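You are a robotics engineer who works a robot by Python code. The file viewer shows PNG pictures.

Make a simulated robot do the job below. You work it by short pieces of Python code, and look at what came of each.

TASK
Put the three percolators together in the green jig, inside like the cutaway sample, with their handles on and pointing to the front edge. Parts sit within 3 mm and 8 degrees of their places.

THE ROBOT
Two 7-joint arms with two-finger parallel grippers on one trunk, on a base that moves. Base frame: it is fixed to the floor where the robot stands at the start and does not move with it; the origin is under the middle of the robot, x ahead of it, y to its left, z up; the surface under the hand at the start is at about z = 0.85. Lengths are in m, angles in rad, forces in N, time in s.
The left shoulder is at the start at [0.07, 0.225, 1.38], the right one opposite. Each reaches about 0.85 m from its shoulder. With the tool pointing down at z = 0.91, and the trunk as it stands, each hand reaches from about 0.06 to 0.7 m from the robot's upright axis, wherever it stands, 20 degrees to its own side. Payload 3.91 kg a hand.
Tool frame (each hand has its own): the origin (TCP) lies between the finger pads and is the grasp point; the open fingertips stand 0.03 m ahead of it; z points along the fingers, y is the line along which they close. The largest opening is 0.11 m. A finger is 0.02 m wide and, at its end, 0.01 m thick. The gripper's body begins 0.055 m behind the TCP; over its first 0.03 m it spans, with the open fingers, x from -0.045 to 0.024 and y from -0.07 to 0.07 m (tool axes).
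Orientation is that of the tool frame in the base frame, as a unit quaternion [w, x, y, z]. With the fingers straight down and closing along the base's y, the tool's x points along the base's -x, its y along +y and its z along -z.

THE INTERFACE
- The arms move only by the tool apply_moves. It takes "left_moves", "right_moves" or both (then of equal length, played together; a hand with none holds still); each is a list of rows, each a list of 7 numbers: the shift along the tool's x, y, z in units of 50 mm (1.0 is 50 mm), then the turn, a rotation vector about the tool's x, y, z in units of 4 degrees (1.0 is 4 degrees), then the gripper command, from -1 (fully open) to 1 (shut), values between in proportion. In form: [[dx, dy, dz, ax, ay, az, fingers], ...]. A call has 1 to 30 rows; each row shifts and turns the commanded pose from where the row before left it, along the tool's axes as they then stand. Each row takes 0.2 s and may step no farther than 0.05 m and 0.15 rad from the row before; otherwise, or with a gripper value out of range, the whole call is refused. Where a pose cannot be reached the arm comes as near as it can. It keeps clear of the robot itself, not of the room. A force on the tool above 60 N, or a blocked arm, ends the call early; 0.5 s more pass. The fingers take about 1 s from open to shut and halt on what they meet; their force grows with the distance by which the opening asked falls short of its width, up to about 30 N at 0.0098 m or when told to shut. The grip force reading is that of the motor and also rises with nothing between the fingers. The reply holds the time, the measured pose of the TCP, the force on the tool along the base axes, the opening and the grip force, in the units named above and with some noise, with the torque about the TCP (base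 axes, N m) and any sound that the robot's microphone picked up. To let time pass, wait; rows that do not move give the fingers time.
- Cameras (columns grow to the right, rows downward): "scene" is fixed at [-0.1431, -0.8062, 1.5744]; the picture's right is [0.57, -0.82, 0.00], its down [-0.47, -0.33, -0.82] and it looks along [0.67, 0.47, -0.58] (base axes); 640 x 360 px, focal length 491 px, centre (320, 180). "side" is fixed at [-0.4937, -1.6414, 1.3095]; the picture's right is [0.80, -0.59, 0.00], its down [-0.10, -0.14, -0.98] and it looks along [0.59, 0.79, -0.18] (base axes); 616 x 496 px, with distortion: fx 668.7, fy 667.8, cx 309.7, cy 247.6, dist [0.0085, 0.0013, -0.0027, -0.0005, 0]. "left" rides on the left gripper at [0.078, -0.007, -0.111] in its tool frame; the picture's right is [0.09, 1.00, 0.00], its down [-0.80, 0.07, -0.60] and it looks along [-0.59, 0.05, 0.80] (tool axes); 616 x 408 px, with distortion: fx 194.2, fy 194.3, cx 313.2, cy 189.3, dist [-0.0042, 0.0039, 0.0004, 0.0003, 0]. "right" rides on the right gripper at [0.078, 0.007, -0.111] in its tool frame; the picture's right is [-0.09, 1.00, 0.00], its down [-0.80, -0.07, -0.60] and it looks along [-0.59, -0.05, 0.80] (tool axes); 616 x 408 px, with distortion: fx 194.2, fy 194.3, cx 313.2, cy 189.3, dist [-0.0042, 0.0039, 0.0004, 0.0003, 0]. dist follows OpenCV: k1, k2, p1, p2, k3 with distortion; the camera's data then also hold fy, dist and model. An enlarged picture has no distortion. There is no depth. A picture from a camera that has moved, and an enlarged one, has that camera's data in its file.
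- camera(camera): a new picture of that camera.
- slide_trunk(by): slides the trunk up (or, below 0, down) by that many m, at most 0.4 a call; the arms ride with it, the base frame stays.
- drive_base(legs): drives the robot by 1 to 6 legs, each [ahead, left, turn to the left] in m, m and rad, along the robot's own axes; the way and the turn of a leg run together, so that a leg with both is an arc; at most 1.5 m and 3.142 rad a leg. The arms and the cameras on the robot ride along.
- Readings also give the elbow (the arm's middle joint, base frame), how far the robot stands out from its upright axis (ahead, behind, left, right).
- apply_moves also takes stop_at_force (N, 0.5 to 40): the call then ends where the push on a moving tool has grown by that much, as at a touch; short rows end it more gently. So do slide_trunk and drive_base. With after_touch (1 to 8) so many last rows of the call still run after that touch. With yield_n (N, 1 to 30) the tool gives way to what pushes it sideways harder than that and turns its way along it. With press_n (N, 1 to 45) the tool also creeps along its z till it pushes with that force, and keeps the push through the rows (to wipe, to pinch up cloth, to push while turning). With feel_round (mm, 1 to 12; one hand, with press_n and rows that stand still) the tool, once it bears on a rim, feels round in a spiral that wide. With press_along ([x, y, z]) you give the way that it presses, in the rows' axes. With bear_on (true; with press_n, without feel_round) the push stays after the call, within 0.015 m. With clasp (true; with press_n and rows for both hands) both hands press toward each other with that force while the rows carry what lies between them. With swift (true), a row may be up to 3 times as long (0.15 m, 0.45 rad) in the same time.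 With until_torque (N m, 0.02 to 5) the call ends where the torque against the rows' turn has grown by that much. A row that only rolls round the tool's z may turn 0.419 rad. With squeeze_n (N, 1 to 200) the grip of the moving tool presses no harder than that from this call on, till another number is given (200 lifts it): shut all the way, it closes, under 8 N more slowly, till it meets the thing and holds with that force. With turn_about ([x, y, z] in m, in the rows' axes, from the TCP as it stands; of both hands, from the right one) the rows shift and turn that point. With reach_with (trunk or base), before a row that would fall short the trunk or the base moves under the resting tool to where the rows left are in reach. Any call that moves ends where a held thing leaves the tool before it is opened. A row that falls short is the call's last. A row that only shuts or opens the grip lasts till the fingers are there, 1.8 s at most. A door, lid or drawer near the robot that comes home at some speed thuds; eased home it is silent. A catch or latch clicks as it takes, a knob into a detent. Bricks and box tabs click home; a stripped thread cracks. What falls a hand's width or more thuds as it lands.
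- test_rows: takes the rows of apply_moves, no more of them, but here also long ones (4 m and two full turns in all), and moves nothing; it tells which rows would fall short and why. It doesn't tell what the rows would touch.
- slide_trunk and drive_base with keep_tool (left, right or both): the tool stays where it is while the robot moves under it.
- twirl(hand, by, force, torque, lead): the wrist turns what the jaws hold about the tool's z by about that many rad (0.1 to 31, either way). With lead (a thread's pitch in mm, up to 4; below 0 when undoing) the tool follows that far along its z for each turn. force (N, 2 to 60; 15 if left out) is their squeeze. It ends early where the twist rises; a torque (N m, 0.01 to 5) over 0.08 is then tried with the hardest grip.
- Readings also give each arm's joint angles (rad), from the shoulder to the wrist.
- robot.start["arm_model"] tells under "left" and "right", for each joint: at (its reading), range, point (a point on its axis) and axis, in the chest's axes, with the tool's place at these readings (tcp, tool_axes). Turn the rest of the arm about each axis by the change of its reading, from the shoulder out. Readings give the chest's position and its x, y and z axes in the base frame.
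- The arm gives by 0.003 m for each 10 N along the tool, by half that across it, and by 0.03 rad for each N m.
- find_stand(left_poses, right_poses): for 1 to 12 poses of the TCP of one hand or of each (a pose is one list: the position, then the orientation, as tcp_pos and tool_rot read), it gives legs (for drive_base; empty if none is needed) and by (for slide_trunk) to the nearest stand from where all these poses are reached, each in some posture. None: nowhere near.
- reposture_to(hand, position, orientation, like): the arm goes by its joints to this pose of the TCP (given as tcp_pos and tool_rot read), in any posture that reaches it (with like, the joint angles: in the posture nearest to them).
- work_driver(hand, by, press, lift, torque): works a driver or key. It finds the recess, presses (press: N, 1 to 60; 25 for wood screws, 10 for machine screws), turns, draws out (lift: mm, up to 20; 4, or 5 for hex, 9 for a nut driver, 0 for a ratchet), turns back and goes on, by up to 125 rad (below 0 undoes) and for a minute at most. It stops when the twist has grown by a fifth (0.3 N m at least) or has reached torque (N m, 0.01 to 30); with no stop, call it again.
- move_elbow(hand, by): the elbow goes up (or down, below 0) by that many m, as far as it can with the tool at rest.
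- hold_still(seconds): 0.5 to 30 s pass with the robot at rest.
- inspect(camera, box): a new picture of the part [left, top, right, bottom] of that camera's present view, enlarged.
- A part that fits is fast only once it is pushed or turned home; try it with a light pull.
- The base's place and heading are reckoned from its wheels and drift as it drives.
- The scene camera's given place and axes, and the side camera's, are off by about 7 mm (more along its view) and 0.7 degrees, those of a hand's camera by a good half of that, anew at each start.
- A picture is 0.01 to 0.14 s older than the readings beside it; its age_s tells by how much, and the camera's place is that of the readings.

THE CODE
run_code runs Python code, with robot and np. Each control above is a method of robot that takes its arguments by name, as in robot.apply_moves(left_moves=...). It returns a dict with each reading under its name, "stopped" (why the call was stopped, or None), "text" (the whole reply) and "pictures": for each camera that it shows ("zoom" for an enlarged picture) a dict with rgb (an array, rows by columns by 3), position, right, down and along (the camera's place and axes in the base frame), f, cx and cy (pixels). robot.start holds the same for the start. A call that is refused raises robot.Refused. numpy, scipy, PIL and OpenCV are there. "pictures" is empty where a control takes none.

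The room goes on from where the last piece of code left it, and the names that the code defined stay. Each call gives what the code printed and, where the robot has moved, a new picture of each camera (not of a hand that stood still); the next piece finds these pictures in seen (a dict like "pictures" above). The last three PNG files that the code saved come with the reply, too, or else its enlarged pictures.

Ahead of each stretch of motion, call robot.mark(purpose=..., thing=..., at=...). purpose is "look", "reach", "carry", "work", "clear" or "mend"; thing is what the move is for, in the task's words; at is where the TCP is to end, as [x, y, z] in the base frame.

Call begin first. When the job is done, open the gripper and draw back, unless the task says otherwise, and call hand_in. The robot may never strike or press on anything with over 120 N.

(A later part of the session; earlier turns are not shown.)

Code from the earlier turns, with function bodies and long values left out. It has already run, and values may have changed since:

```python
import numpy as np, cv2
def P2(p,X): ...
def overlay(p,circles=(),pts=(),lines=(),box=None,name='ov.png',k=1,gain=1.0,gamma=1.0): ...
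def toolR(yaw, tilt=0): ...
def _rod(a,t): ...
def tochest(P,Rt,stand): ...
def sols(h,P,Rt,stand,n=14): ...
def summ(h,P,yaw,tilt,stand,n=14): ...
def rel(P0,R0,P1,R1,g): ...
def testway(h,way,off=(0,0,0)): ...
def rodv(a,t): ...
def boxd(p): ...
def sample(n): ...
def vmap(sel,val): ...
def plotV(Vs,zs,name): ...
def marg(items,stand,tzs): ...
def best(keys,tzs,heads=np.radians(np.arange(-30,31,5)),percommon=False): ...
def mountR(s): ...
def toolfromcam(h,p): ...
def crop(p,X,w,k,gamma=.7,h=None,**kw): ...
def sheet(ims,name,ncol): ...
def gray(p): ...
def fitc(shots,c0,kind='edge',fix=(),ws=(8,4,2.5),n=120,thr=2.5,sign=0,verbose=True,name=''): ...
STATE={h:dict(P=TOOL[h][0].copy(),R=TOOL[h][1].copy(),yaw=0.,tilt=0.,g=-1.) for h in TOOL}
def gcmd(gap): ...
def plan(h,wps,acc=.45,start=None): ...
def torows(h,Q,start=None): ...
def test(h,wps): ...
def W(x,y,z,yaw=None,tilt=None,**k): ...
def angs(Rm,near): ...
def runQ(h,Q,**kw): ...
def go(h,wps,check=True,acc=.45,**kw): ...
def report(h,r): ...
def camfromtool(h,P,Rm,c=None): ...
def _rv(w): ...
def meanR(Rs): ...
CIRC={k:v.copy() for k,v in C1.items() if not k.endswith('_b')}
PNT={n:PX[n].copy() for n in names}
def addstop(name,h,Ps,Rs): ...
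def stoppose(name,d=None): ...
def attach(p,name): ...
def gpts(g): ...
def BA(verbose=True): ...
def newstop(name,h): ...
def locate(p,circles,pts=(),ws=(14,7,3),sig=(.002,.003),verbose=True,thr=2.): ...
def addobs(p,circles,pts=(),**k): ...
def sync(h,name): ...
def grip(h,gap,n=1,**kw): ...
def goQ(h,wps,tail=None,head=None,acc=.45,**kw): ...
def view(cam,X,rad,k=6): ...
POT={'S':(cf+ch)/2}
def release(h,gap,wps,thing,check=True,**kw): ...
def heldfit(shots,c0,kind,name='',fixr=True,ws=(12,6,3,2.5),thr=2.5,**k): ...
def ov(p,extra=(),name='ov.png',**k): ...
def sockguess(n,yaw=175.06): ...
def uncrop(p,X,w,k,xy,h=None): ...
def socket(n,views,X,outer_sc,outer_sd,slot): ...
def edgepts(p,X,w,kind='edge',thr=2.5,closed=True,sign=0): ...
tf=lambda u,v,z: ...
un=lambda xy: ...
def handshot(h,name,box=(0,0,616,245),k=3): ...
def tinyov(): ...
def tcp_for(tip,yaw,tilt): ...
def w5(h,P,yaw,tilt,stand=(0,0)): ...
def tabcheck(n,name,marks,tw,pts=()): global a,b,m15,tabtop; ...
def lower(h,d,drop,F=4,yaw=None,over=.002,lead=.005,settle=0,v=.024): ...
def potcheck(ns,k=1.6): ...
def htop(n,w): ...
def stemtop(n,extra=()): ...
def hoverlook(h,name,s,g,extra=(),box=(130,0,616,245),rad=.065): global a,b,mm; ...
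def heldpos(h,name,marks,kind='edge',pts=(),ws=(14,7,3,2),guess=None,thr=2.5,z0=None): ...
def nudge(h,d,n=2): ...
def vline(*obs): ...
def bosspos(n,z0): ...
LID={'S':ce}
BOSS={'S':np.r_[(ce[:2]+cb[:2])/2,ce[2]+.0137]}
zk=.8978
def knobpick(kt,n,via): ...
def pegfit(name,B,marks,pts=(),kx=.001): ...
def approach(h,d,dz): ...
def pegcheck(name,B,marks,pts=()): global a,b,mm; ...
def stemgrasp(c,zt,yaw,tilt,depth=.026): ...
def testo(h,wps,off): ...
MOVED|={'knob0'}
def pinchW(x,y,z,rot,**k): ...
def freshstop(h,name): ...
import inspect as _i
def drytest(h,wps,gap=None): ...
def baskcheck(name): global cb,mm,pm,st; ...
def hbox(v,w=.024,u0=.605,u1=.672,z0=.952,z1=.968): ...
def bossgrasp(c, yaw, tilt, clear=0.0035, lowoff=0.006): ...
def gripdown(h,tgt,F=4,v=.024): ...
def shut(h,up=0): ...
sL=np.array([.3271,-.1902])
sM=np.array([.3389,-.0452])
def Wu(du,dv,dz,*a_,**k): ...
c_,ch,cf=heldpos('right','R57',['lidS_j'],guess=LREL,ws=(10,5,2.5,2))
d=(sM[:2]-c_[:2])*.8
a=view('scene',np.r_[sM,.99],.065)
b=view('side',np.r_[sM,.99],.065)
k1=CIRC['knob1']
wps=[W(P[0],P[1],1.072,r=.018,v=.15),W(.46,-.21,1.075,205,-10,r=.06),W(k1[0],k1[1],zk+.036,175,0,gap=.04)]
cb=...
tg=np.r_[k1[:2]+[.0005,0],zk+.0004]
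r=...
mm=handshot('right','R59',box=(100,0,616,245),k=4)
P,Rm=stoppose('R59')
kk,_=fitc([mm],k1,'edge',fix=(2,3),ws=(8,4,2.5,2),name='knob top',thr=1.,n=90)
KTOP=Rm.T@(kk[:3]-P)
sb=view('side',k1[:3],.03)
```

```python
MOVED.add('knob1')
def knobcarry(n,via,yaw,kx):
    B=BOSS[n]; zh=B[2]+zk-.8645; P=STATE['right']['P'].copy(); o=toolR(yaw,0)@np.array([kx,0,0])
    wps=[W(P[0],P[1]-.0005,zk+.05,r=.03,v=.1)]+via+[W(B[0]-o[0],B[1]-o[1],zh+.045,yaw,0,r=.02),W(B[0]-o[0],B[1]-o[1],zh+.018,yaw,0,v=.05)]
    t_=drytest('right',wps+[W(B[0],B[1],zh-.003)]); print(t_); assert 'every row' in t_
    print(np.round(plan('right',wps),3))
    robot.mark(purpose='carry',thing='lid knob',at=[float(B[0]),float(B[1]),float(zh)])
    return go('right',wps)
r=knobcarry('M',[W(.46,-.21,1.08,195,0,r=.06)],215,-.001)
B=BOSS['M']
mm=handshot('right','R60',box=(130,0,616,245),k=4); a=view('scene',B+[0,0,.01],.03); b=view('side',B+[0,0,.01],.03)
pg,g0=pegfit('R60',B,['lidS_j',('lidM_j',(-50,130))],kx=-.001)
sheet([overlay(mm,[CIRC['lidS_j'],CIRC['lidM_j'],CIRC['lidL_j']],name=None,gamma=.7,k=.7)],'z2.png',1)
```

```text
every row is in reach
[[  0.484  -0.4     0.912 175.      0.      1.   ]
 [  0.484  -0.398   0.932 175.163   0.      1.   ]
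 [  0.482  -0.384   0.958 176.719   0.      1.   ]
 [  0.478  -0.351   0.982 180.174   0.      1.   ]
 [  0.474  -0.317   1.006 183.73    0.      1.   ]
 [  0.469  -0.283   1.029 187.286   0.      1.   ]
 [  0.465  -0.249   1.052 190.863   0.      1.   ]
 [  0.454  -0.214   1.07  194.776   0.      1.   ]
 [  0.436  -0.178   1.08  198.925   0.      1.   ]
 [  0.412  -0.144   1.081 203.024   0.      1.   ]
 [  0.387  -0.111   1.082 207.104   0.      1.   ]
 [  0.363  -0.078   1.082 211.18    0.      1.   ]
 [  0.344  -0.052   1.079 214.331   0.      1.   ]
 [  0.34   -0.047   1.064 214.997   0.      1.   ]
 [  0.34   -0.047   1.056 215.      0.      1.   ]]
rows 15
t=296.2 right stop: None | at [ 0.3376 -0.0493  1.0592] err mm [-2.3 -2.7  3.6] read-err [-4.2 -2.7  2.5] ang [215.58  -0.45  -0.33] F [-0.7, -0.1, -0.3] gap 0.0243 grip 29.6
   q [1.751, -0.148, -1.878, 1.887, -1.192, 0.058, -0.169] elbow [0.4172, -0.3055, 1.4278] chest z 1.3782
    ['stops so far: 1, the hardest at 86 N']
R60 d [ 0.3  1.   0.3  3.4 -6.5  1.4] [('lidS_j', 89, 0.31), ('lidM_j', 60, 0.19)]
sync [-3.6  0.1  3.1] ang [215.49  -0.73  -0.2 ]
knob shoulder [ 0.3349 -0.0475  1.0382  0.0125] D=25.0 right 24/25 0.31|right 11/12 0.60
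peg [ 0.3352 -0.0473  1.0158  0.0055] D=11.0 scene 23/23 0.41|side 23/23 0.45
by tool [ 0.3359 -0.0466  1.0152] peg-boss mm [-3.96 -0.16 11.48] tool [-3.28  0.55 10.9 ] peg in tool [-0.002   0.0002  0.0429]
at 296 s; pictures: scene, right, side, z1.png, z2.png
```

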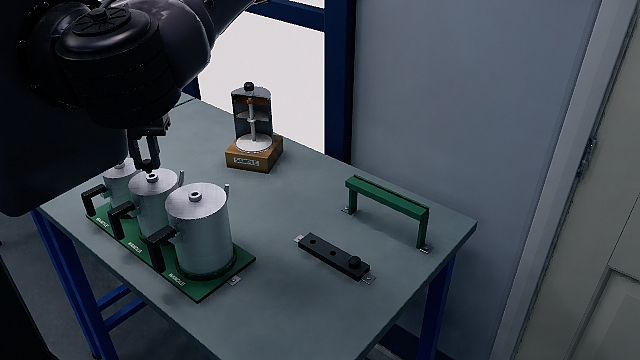

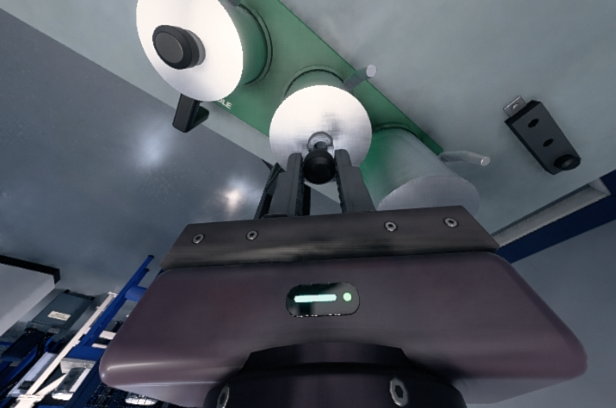

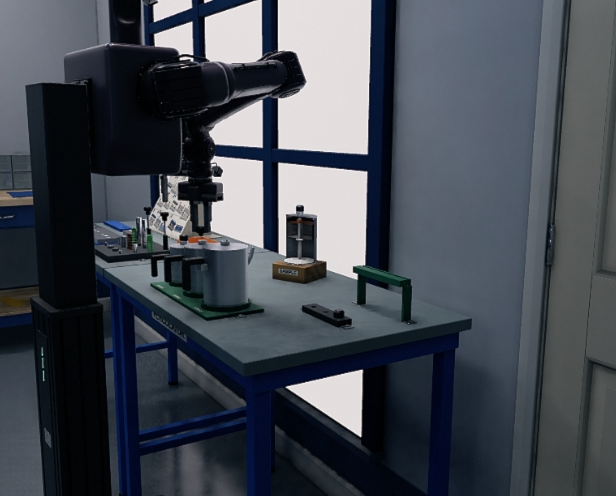

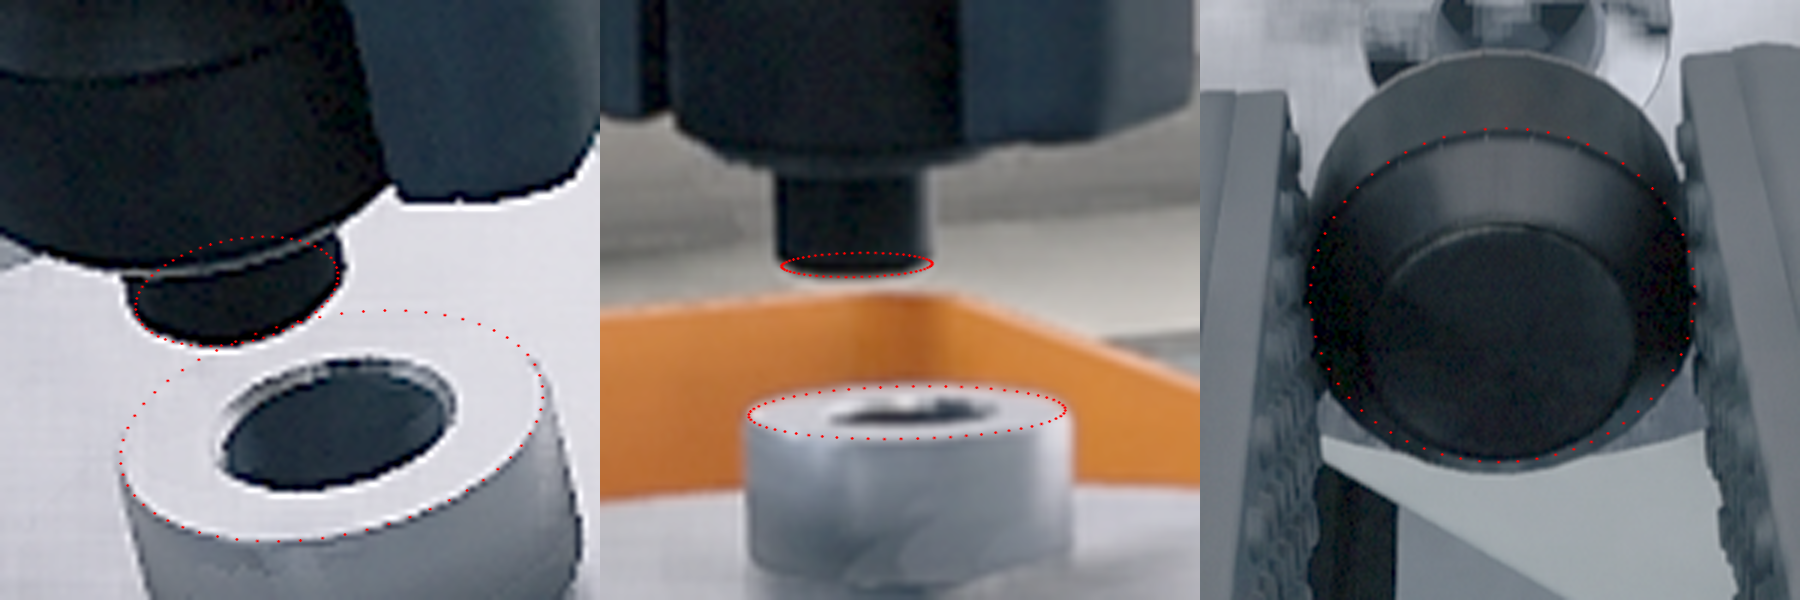

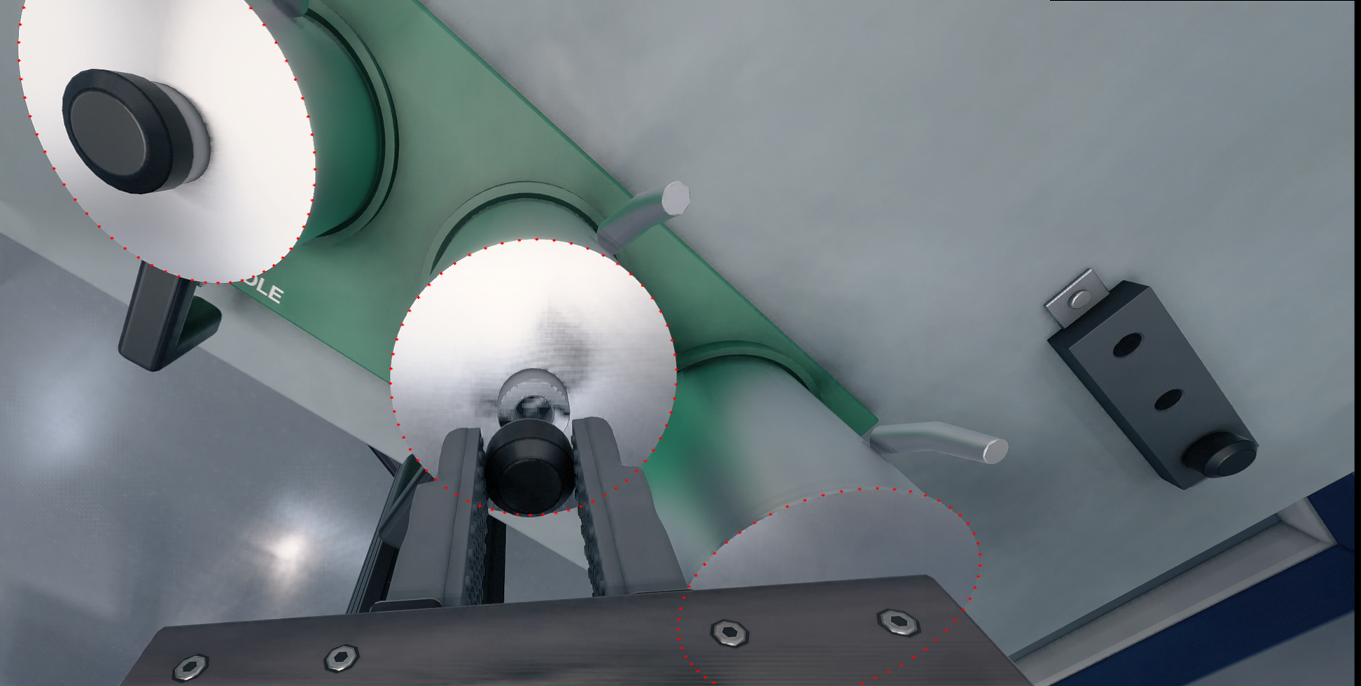

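```python
KREL=np.array([-.002,.0001,.0429])
r=approach('right',(B-pg[:3])[:2]*.85,.0085)
mm=handshot('right','R61',box=(130,0,616,245),k=4); a=view('scene',B+[0,0,.01],.03); b=view('side',B+[0,0,.01],.03)
locate(mm,['lidS_j',('lidM_j',(-50,130))],ws=(8,4,2.5,2),thr=1.5); sync('right','R61'); P,Rm=stoppose('R61')
pe=P+Rm@KREL; print('peg-boss mm',np.round((pe-B)*1e3,2))
sheet([crop(x,B+[0,0,.006],45,7,gamma=.55,circles=[np.r_[pe,.0055],np.r_[pe+[0,0,.009],.0055],np.r_[B,.0116],np.r_[B,.0066]]) for x in (a,b)],'z1.png',2)
```

```text
t=297.0 right stop: None | at [ 0.3414 -0.047   1.0493] err mm [ 1.7 -0.8 -0.9] read-err [ 1.9 -2.1 -1.6] ang [215.71  -0.48  -0.3 ] F [0.5, 0.6, 0.1] gap 0.0243 grip 29.9
   q [1.735, -0.15, -1.904, 1.862, -1.175, 0.045, -0.192] elbow [0.4171, -0.3081, 1.4188] chest z 1.3782
    ['stops so far: 1, the hardest at 86 N']
R61 d [ 0.8 -0.4  0.3  4.8 -9.8  0.5] [('lidS_j', 78, 0.22), ('lidM_j', 60, 0.17)]
sync [ 2.   0.  -1.3] ang [215.48  -0.9   -0.12]
peg-boss mm [1.42 0.05 1.72]
at 297 s; pictures: scene, right, side, z1.png
```

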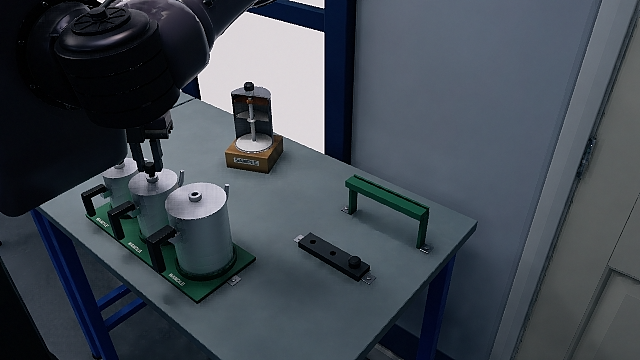

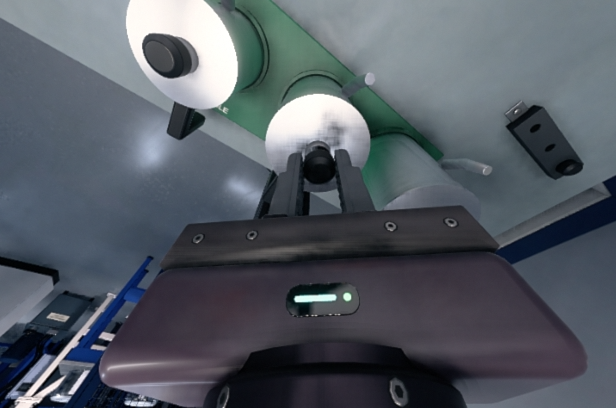

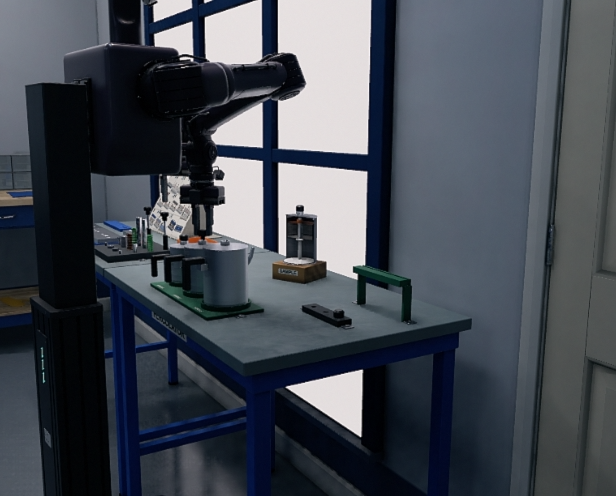

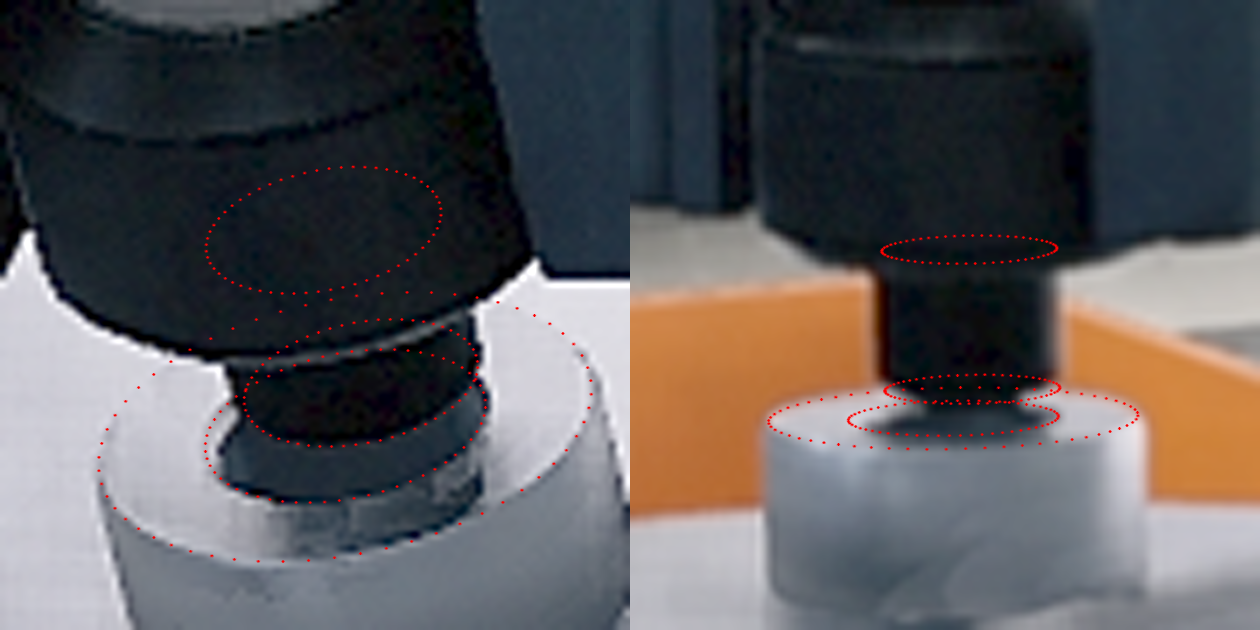

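```python
robot.mark(purpose='work',thing='lid knob',at=[float(B[0]),float(B[1]),float(B[2]+.0333)])
r=lower('right',np.array([-.0010,.0002]),pe[2]-B[2]+.010,F=8,lead=.0002,settle=1,over=.004)
a=view('scene',np.r_[B[:2],1.0],.065); b=view('side',np.r_[B[:2],1.0],.065)
ce,_=fitc([a,b],LID['M'],'edge',fix=(3,),ws=(5,3,2),name='lid',thr=1.5); print('lid-pot',(ce[:3]-np.r_[sM,.9887])*1e3)
sheet([crop(x,B+[0,0,.004],70,4.5,gamma=.55,circles=[np.r_[ce[:2],B[2],.0116]]) for x in (a,b)],'z1.png',2)
```

```text
shift mm [-1.   0.2  0. ] drop 11.7 rows 6
t=298.8 right stop: stopped in row 6 (right hand): the force on the tool changed by as much as was asked; the commanded pose now lies on the row's line, as far along as the tool got | at [ 0.3409 -0.0465  1.039 ] err mm [ 0.3 -0.4  5.8] read-err [ 0.9 -0.1  4. ] ang [215.71  -0.45  -0.22] F [-0.1, 0.4, -0.4] gap 0.0246 grip 29.2
   q [1.716, -0.164, -1.923, 1.845, -1.164, 0.03, -0.199] elbow [0.4188, -0.3034, 1.4144] chest z 1.3789
    ['heard: snap', 'stops so far: 1, the hardest at 86 N', "stopped in row 6 (right hand): the force on the tool changed by as much as was asked; the commanded pose now lies on the row's line, as far along as the tool got"]
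lid [ 0.3394 -0.0454  0.9905  0.0489] D=97.9 scene 97/99 0.15|side 87/96 0.47
lid-pot [ 0.4903 -0.229   1.769 ]
at 299 s; pictures: scene, right, side, z1.png
```

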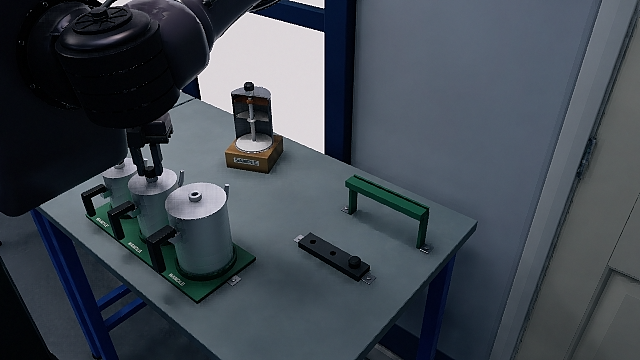

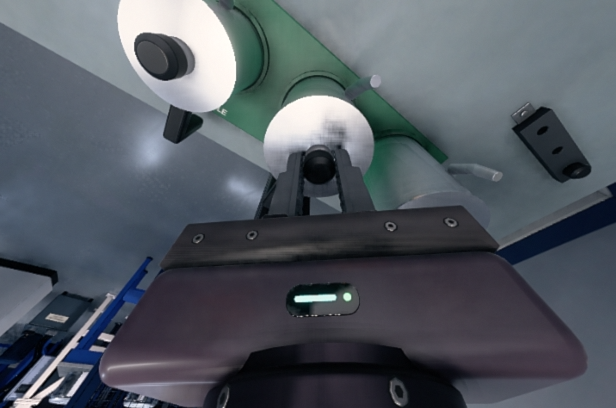

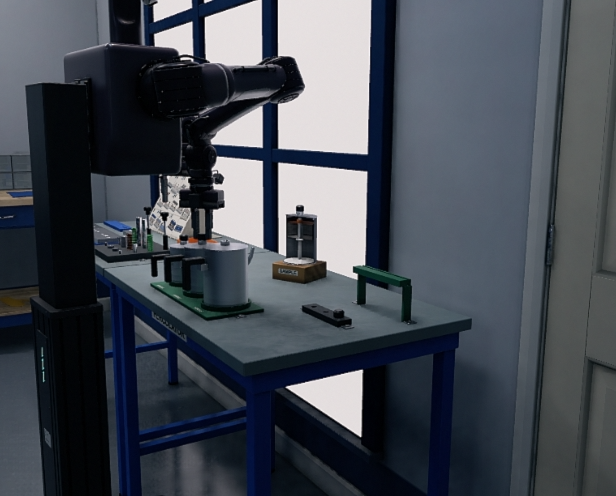

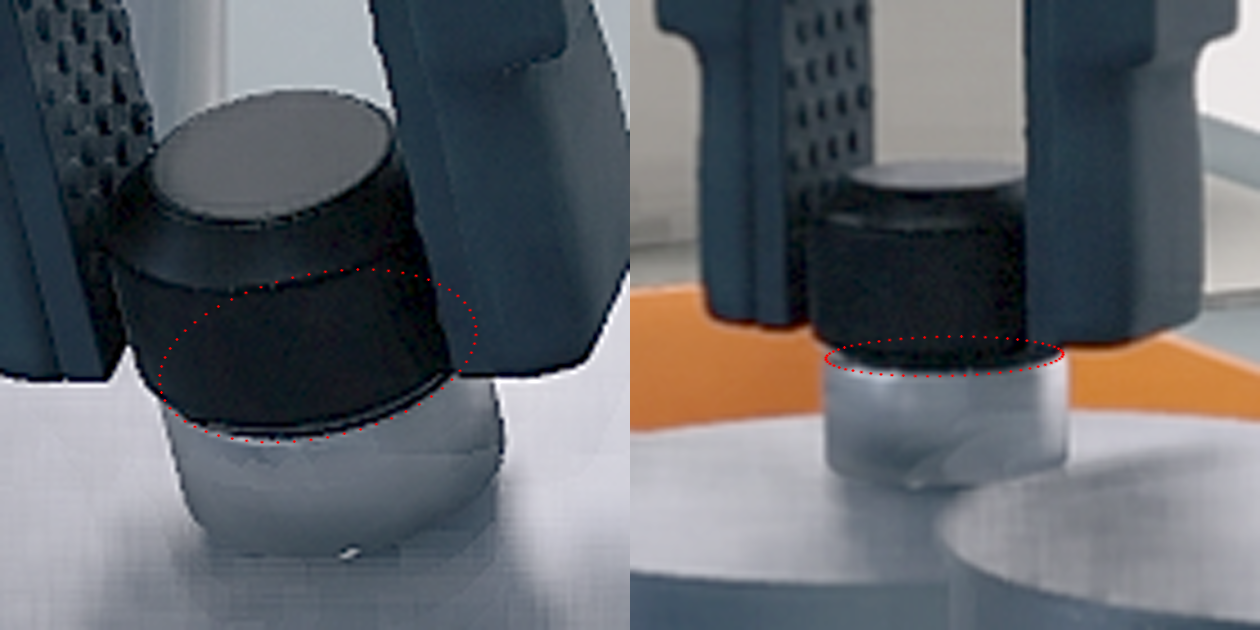

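```python
LID['M']=ce.copy(); CIRC['lidM_j']=ce.copy()
STATE['right']['P']=STATE['right']['P']+np.array([-.0002,.0013,-.0003])
k2=CIRC['knob2']; P=STATE['right']['P'].copy()
wps=[W(P[0],P[1],1.082,r=.018,v=.15),W(.46,-.23,1.08,195,0,r=.06),W(k2[0],k2[1],zk+.036,175,0)]
r=release('right',.040,wps,'lid knob')
mm=handshot('right','R62',box=(100,0,616,245),k=4)
sheet([overlay(mm,[CIRC['knob2']],name=None,gamma=.6,k=.9,pts=[PNT['scrKL'],PNT['scrKR']]) if 'pts' in _i.signature(overlay).parameters else overlay(mm,[CIRC['knob2']],name=None,gamma=.6,k=.9)],'z1.png',1)
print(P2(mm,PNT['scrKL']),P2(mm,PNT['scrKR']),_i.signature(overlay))
for n,z0 in (('M',.9905),('L',1.0105)):
    X=np.r_[POT[n][:2],z0]; a=view('scene',X,.065); b=view('side',X,.065)
    ce,_=fitc([a,b],LID[n],fix=(3,),ws=(5,3,2),name='lid '+n,thr=1.5); print((ce[:3]-POT[n][:3])*1e3); LID[n]=ce.copy(); CIRC['lid%s_j'%n]=ce.copy()
tinyov()
sheet([overlay(mm,[CIRC['knob2'],np.r_[PNT['scrKL'],.004],np.r_[PNT['scrKR'],.004]],name=None,gamma=.6,k=.9)],'z1.png',1)
```

```text
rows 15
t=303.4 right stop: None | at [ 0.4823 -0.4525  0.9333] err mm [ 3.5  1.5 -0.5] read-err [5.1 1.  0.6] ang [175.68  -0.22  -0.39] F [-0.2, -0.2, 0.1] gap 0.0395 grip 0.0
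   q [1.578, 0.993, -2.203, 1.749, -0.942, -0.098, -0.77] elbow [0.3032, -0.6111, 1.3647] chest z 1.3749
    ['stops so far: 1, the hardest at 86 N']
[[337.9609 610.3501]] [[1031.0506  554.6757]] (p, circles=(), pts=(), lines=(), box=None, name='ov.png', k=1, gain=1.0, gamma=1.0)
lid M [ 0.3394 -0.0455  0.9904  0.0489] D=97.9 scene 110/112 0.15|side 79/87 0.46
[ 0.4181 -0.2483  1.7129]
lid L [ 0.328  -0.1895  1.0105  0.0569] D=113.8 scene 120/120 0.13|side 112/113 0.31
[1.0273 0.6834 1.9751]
at 303 s; pictures: scene, right, side, t.png, z1.png
```

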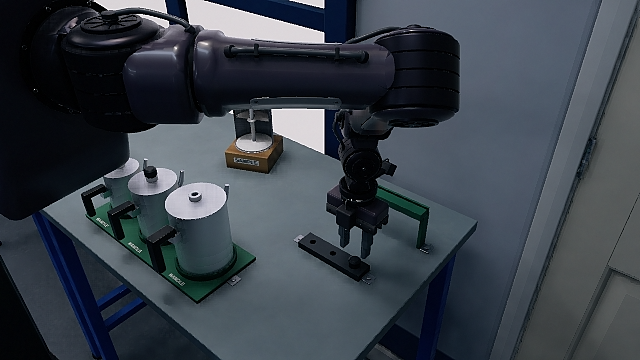

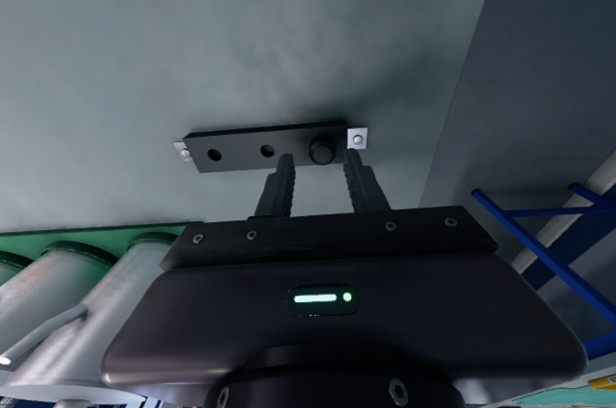

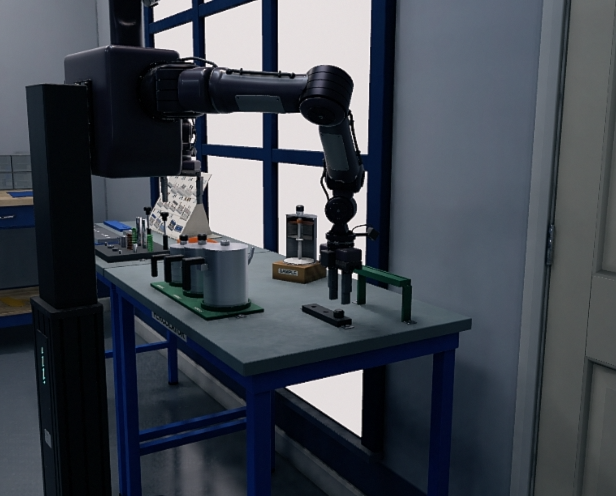

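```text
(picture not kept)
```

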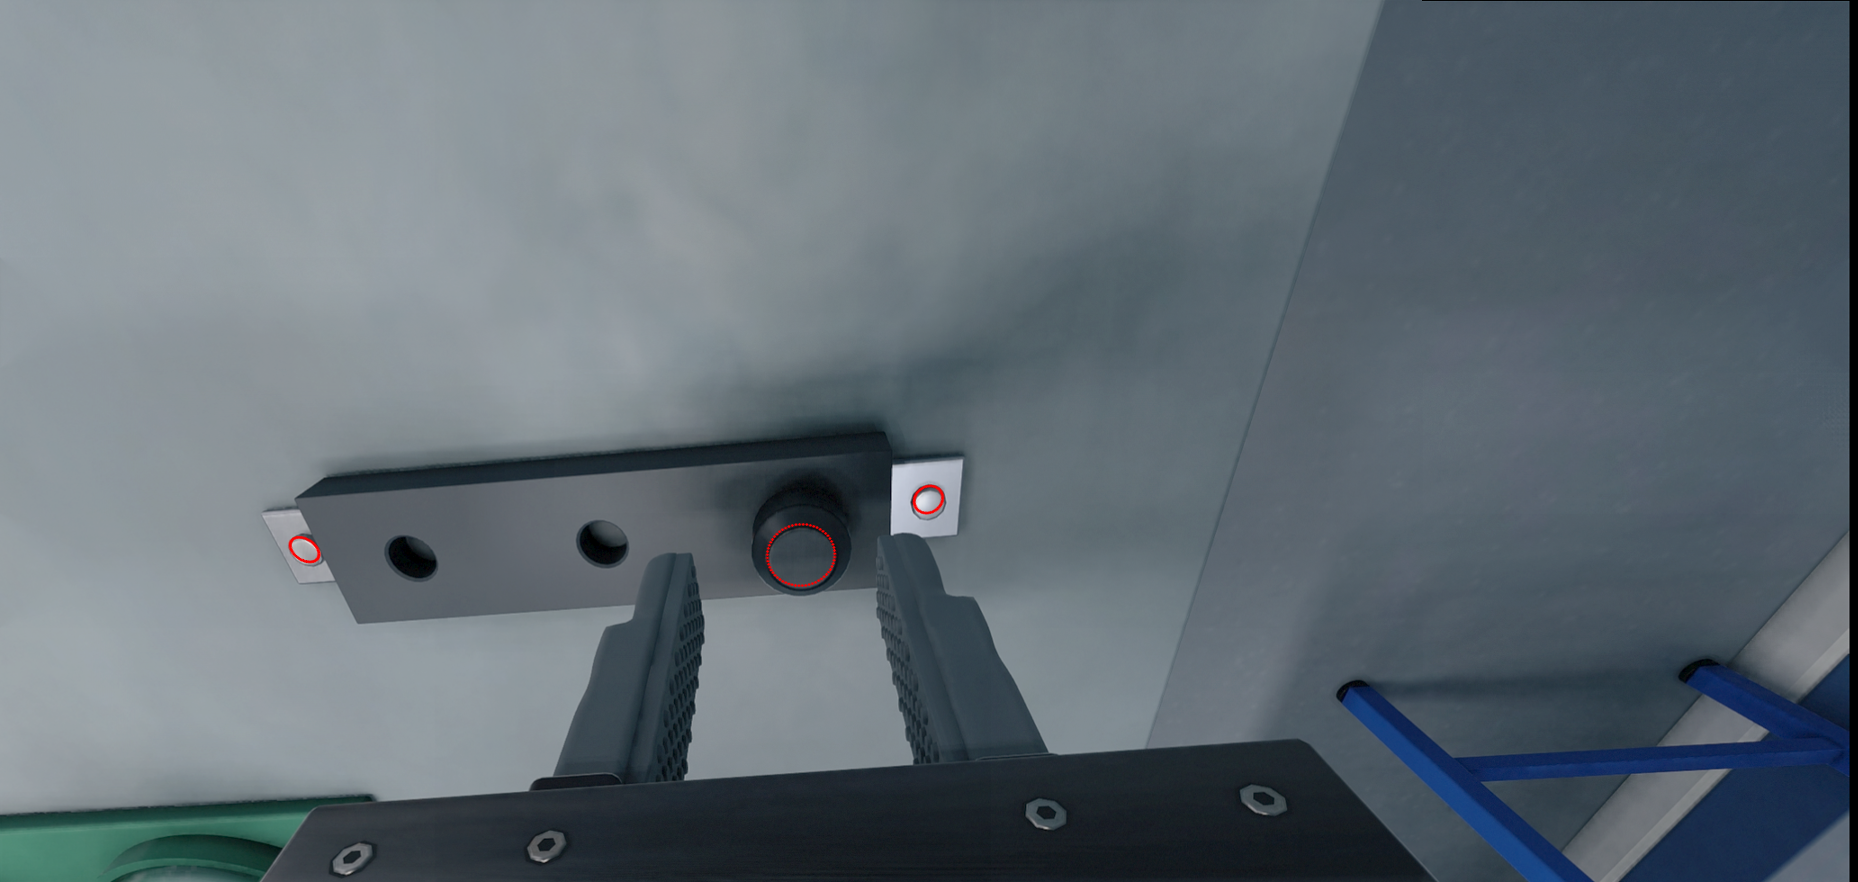

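```python
locate(mm,['knob2'],[('scrKL',np.array([306,550])/.9),('scrKR',np.array([928.5,501.5])/.9)],ws=(8,4,2.5,2),thr=1.5,sig=(.002,.001)); sync('right','R62')
tg=np.r_[k2[:2]+[-.0003,-.0005],zk+.0004]
robot.mark(purpose='reach',thing='lid knob',at=[float(x) for x in tg])
r=gripdown('right',tg)
assert not r['stopped'] or STATE['right']['P'][2]<.901
r=shut('right',up=.001 if r['stopped'] else 0)
assert .022<r['right_finger_gap']<.027
MOVED.add('knob2')
B=BOSS['L']
r=knobcarry('L',[W(.43,-.33,1.085,195,0,r=.05)],215,-.0005)
mm=handshot('right','R63',box=(130,0,616,245),k=4); a=view('scene',B+[0,0,.01],.03); b=view('side',B+[0,0,.01],.03)
pg,g0=pegfit('R63',B,['lidM_j',('lidL_j',(-50,130))],kx=-.0005)
```

```text
R62 d [1.8 0.  1.7 0.1 0.1 0.1] [('knob2', 120, 0.14)]
sync [5.4 3.1 1.4] ang [175.45  -0.14  -0.29]
t=305.8 right stop: stopped in row 8 (right hand): the force on the tool changed by as much as was asked; the commanded pose now lies on the row's line, as far along as the tool got | at [ 0.4789 -0.4579  0.8969] err mm [ 0.5 -3.4 -1.3] read-err [-0.1 -4.4 -1.9] ang [175.62  -0.17  -0.36] F [1.7, 0.0, 1.0] gap 0.0396 grip 0.0
   q [1.417, 0.983, -2.117, 1.665, -0.895, -0.143, -0.834] elbow [0.303, -0.6132, 1.3391] chest z 1.3773
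    ['stops so far: 1, the hardest at 86 N', "stopped in row 8 (right hand): the force on the tool changed by as much as was asked; the commanded pose now lies on the row's line, as far along as the tool got"]
t=306.6 right stop: None | at [ 0.4775 -0.4565  0.8971] err mm [-1.5  1.4 -0.8] read-err [-0.7 -1.3  0.6] ang [175.62  -0.14  -0.29] F [-0.2, 1.0, 0.2] gap 0.0247 grip 29.9
   q [1.421, 0.984, -2.115, 1.67, -0.901, -0.143, -0.833] elbow [0.3073, -0.6106, 1.3438] chest z 1.3773
    ['stops so far: 1, the hardest at 86 N']
every row is in reach
[[  0.479  -0.458   0.912 175.      0.      1.   ]
 [  0.478  -0.457   0.933 175.228   0.      1.   ]
 [  0.474  -0.444   0.962 177.208   0.      1.   ]
 [  0.463  -0.417   0.993 181.525   0.      1.   ]
 [  0.452  -0.388   1.023 185.938   0.      1.   ]
 [  0.441  -0.36    1.053 190.357   0.      1.   ]
 [  0.426  -0.328   1.077 195.127   0.      1.   ]
 [  0.404  -0.294   1.089 200.131   0.      1.   ]
 [  0.379  -0.259   1.094 205.041   0.      1.   ]
 [  0.354  -0.225   1.098 209.949   0.      1.   ]
 [  0.334  -0.196   1.099 213.979   0.      1.   ]
 [  0.329  -0.189   1.084 214.994   0.      1.   ]
 [  0.329  -0.189   1.076 215.      0.      1.   ]]
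rows 13
t=309.7 right stop: None | at [ 0.3228 -0.1934  1.0774] err mm [-5.7 -4.5  1.8] read-err [-2.7 -3.3  0. ] ang [215.43  -0.19  -0.36] F [-0.3, 0.1, -0.1] gap 0.0247 grip 30.4
   q [1.85, 0.314, -1.948, 2.353, -1.175, -0.016, -0.199] elbow [0.4089, -0.4455, 1.4511] chest z 1.3772
    ['stops so far: 1, the hardest at 86 N']
R63 d [ 1.6  0.5  0.3  1.1 -0.7  1.7] [('lidM_j', 56, 0.17), ('lidL_j', 60, 0.1)]
sync [-3.4 -1.6  0.9] ang [215.33  -0.26  -0.31]
knob shoulder [ 0.3249 -0.1904  1.056   0.0125] D=25.0 right 19/20 0.49|right 6/23 0.91
peg [ 0.3027 -0.2203  1.0611  0.0055] D=11.0 scene 23/23 0.20
by tool [ 0.3248 -0.1905  1.033 ] peg-boss mm [-25.39 -31.01  36.81] tool [-3.34 -1.28  8.68] peg in tool [-0.0356  0.0114  0.0151]
at 310 s; pictures: scene, right, side, z1.png
```

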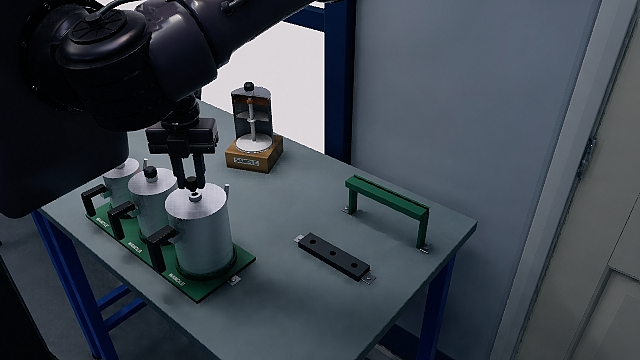

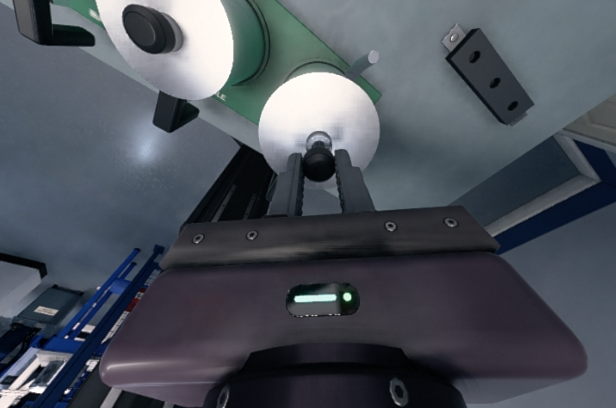

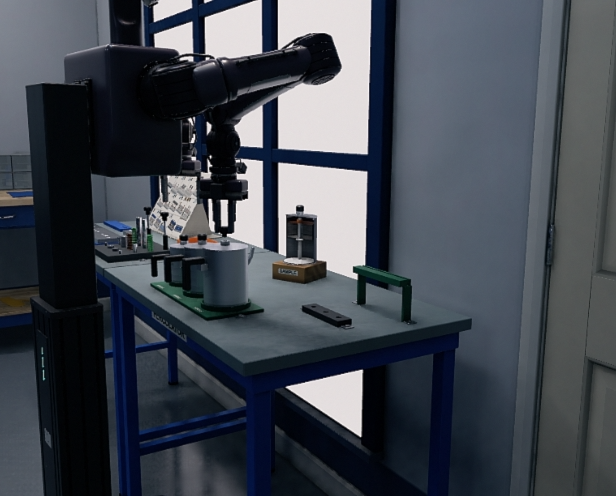

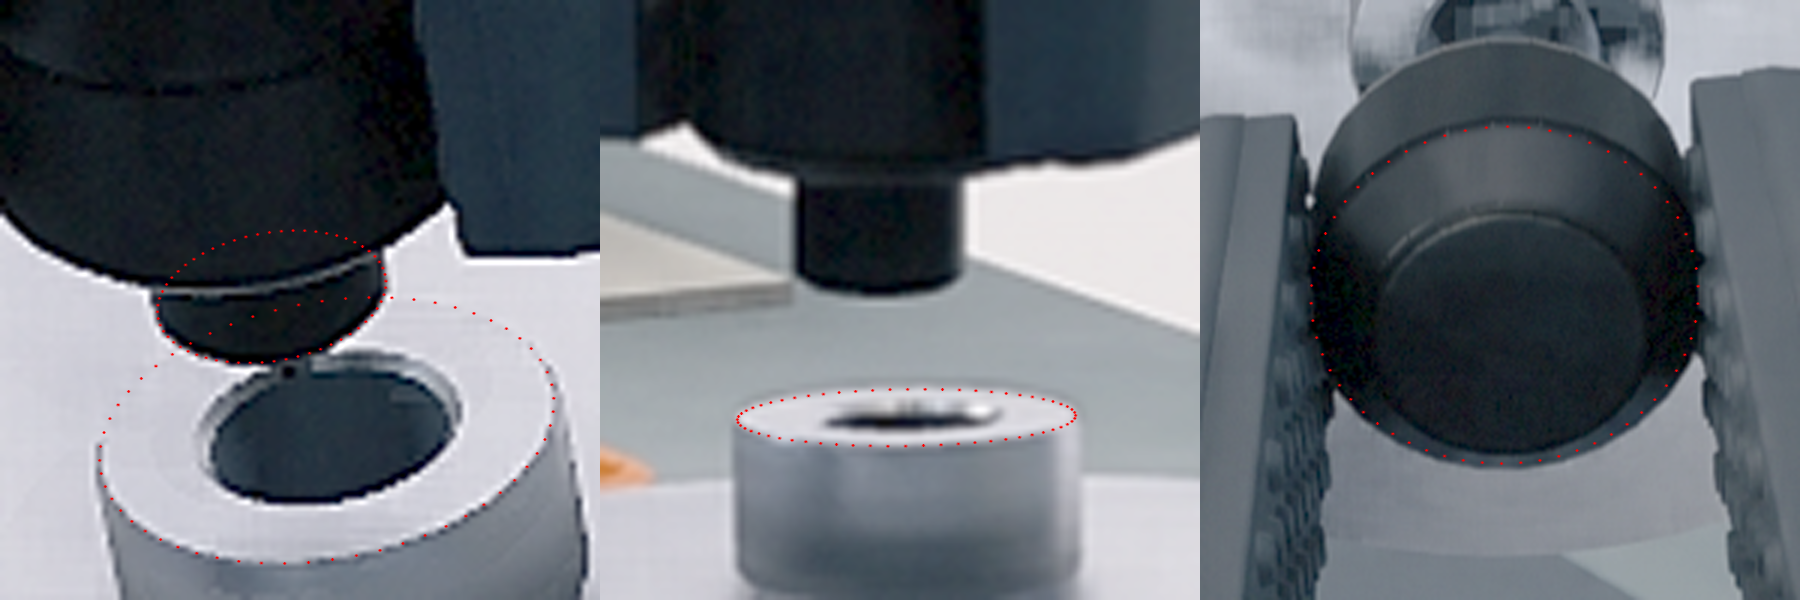

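```python
pg,_=fitc([(a,(130,300)),(b,(150,320))],g0+[0,0,.0008,0],fix=(3,),ws=(6,3,2),name='peg',n=48,sign=1)
P,Rm=stoppose('R63'); KREL=Rm.T@(pg[:3]-P); print('peg-boss mm',np.round((pg[:3]-B)*1e3,2),KREL)
sheet([crop(x,B+[0,0,.008],50,6,gamma=.55,circles=[pg,np.r_[B,.0116]]) for x in (a,b)],'z1.png',2)
```

```text
peg [ 0.326  -0.1895  1.034   0.0055] D=11.0 scene 23/23 0.37|side 23/23 0.58
peg-boss mm [-2.15 -0.24  9.69] [ 0.0011 -0.0002  0.0425]
at 310 s; pictures: z1.png
```

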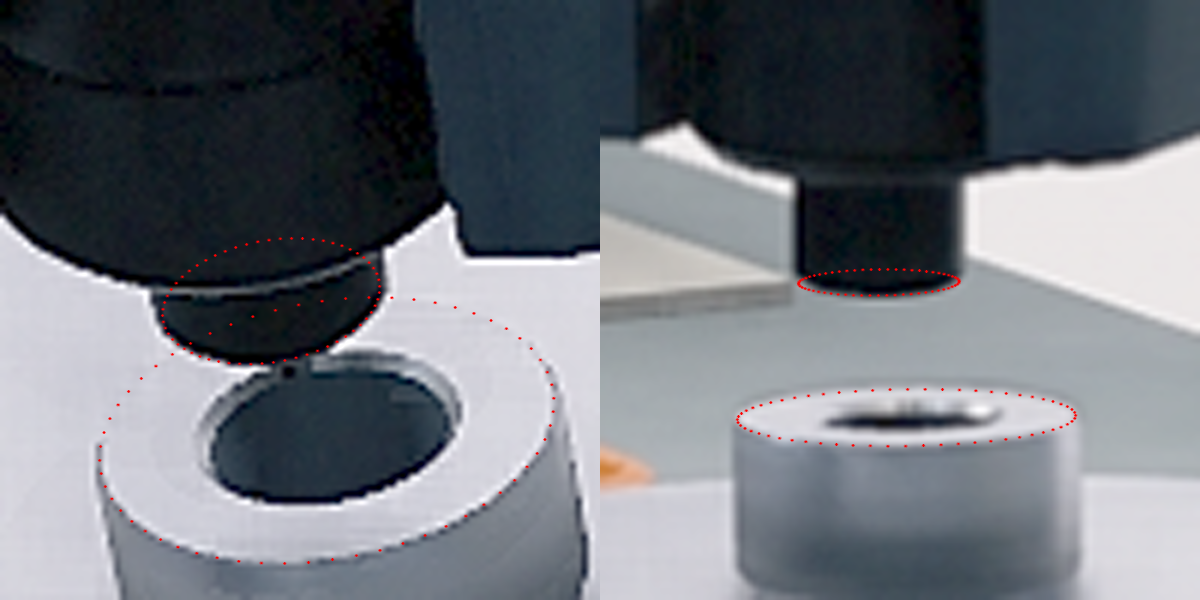

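```python
r=approach('right',(B-pg[:3])[:2]*.6,.0068)
mm=handshot('right','R64',box=(130,0,616,245),k=4); a=view('scene',B+[0,0,.01],.03); b=view('side',B+[0,0,.01],.03)
locate(mm,['lidM_j',('lidL_j',(-50,130))],ws=(8,4,2.5,2),thr=1.5); sync('right','R64'); P,Rm=stoppose('R64')
pe=P+Rm@KREL; print('peg-boss mm',np.round((pe-B)*1e3,2))
sheet([crop(x,B+[0,0,.006],45,7,gamma=.55,circles=[np.r_[pe,.0055],np.r_[pe+[0,0,.009],.0055],np.r_[B,.0116],np.r_[B,.0066]]) for x in (a,b)],'z1.png',2)
```

```text
t=310.7 right stop: None | at [ 0.3262 -0.1914  1.0701] err mm [-0.2 -1.   0.4] read-err [ 0.3 -1.2  1.4] ang [215.43  -0.31  -0.23] F [0.5, -0.2, -0.4] gap 0.0247 grip 30.0
   q [1.836, 0.305, -1.962, 2.337, -1.168, -0.033, -0.208] elbow [0.4129, -0.4457, 1.4478] chest z 1.3771
    ['stops so far: 1, the hardest at 86 N']
R64 d [ 0.7  0.6  0.3  2.6 -0.4  1.5] [('lidM_j', 56, 0.13), ('lidL_j', 60, 0.12)]
sync [-0.   1.3  0.9] ang [215.32  -0.31  -0.24]
peg-boss mm [-0.82  1.13  3.77]
at 311 s; pictures: scene, right, side, z1.png
```

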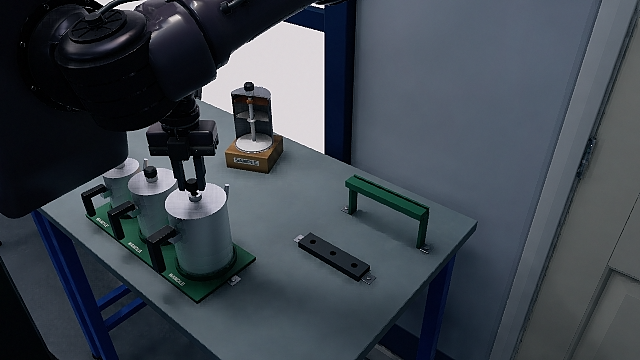

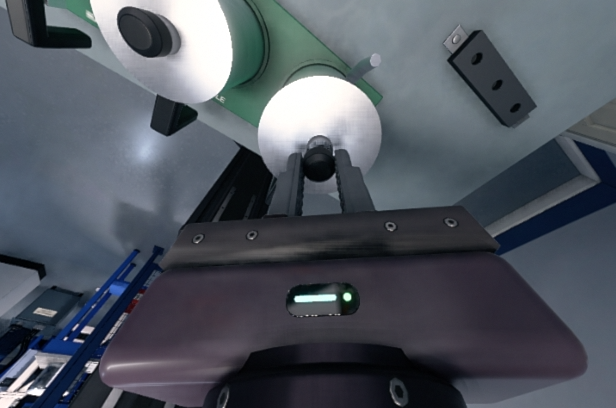

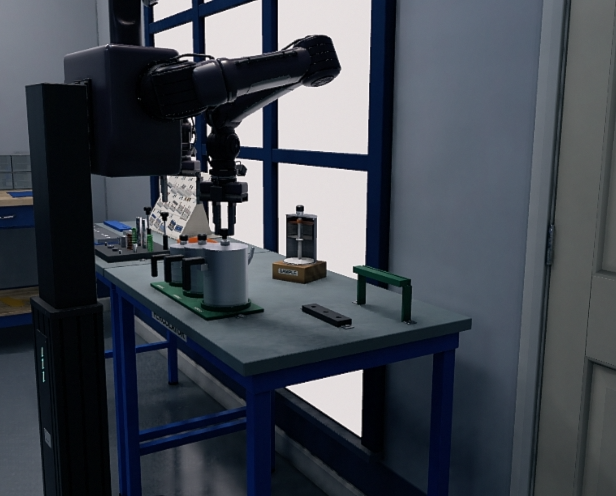

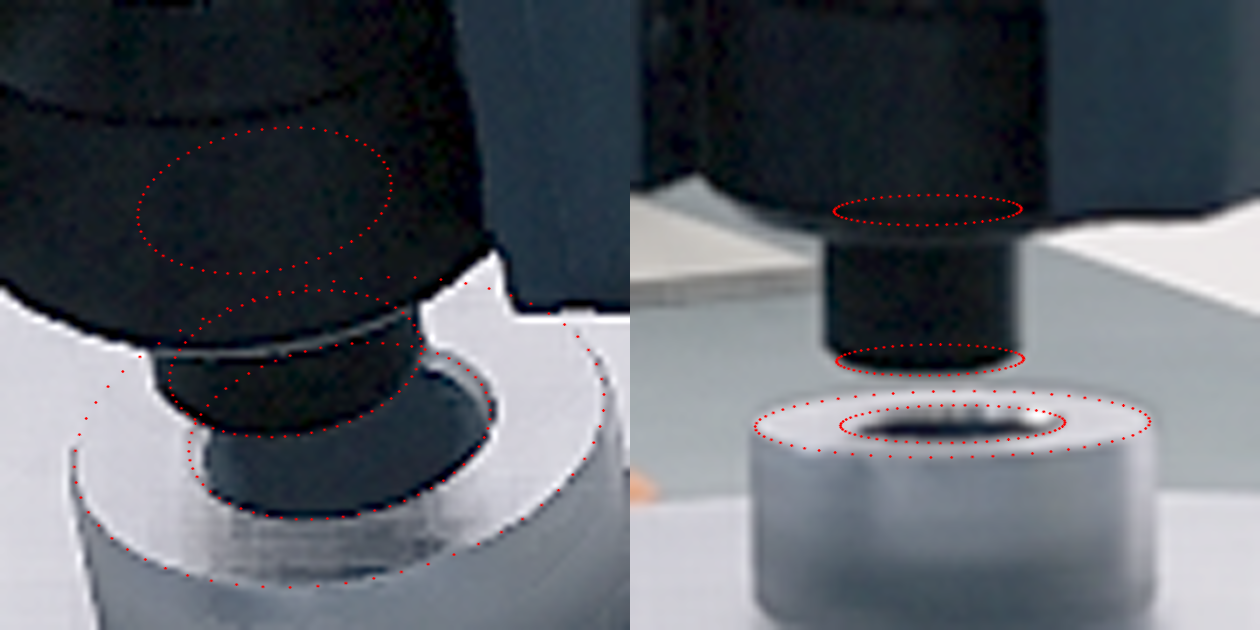

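```python
robot.mark(purpose='work',thing='lid knob',at=[float(B[0]),float(B[1]),float(B[2]+.033)])
r=lower('right',np.array([.0012,-.0009]),pe[2]-B[2]+.010,F=8,lead=.0015,settle=1,over=.004)
a=view('scene',np.r_[B[:2],1.02],.07); b=view('side',np.r_[B[:2],1.02],.07)
ce,_=fitc([a,b],LID['L'],'edge',fix=(3,),ws=(5,3,2),name='lid',thr=1.5); print('lid-pot',(ce[:3]-np.r_[sL,1.0085])*1e3)
sheet([crop(x,B+[0,0,.004],70,4.5,gamma=.55,circles=[np.r_[ce[:2],B[2],.0116]]) for x in (a,b)],'z1.png',2)
```

```text
shift mm [ 1.2 -0.9  0. ] drop 13.8 rows 6
t=312.5 right stop: stopped in row 6 (right hand): the force on the tool changed by as much as was asked; the commanded pose now lies on the row's line, as far along as the tool got | at [ 0.3276 -0.1931  1.0585] err mm [-0.1 -3.1  5.7] read-err [-1.  -2.6  4.8] ang [215.56  -0.23   0.19] F [-1.1, -0.8, 2.6] gap 0.0244 grip 30.1
   q [1.806, 0.291, -1.99, 2.316, -1.161, -0.068, -0.223] elbow [0.4149, -0.4379, 1.4386] chest z 1.377
    ['heard: snap', 'stops so far: 1, the hardest at 86 N', "stopped in row 6 (right hand): the force on the tool changed by as much as was asked; the commanded pose now lies on the row's line, as far along as the tool got"]
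lid [ 0.3274 -0.1891  1.0106  0.0569] D=113.8 scene 110/111 0.26|side 110/111 0.34
lid-pot [0.3309 1.1018 2.0511]
at 313 s; pictures: scene, right, side, z1.png
```

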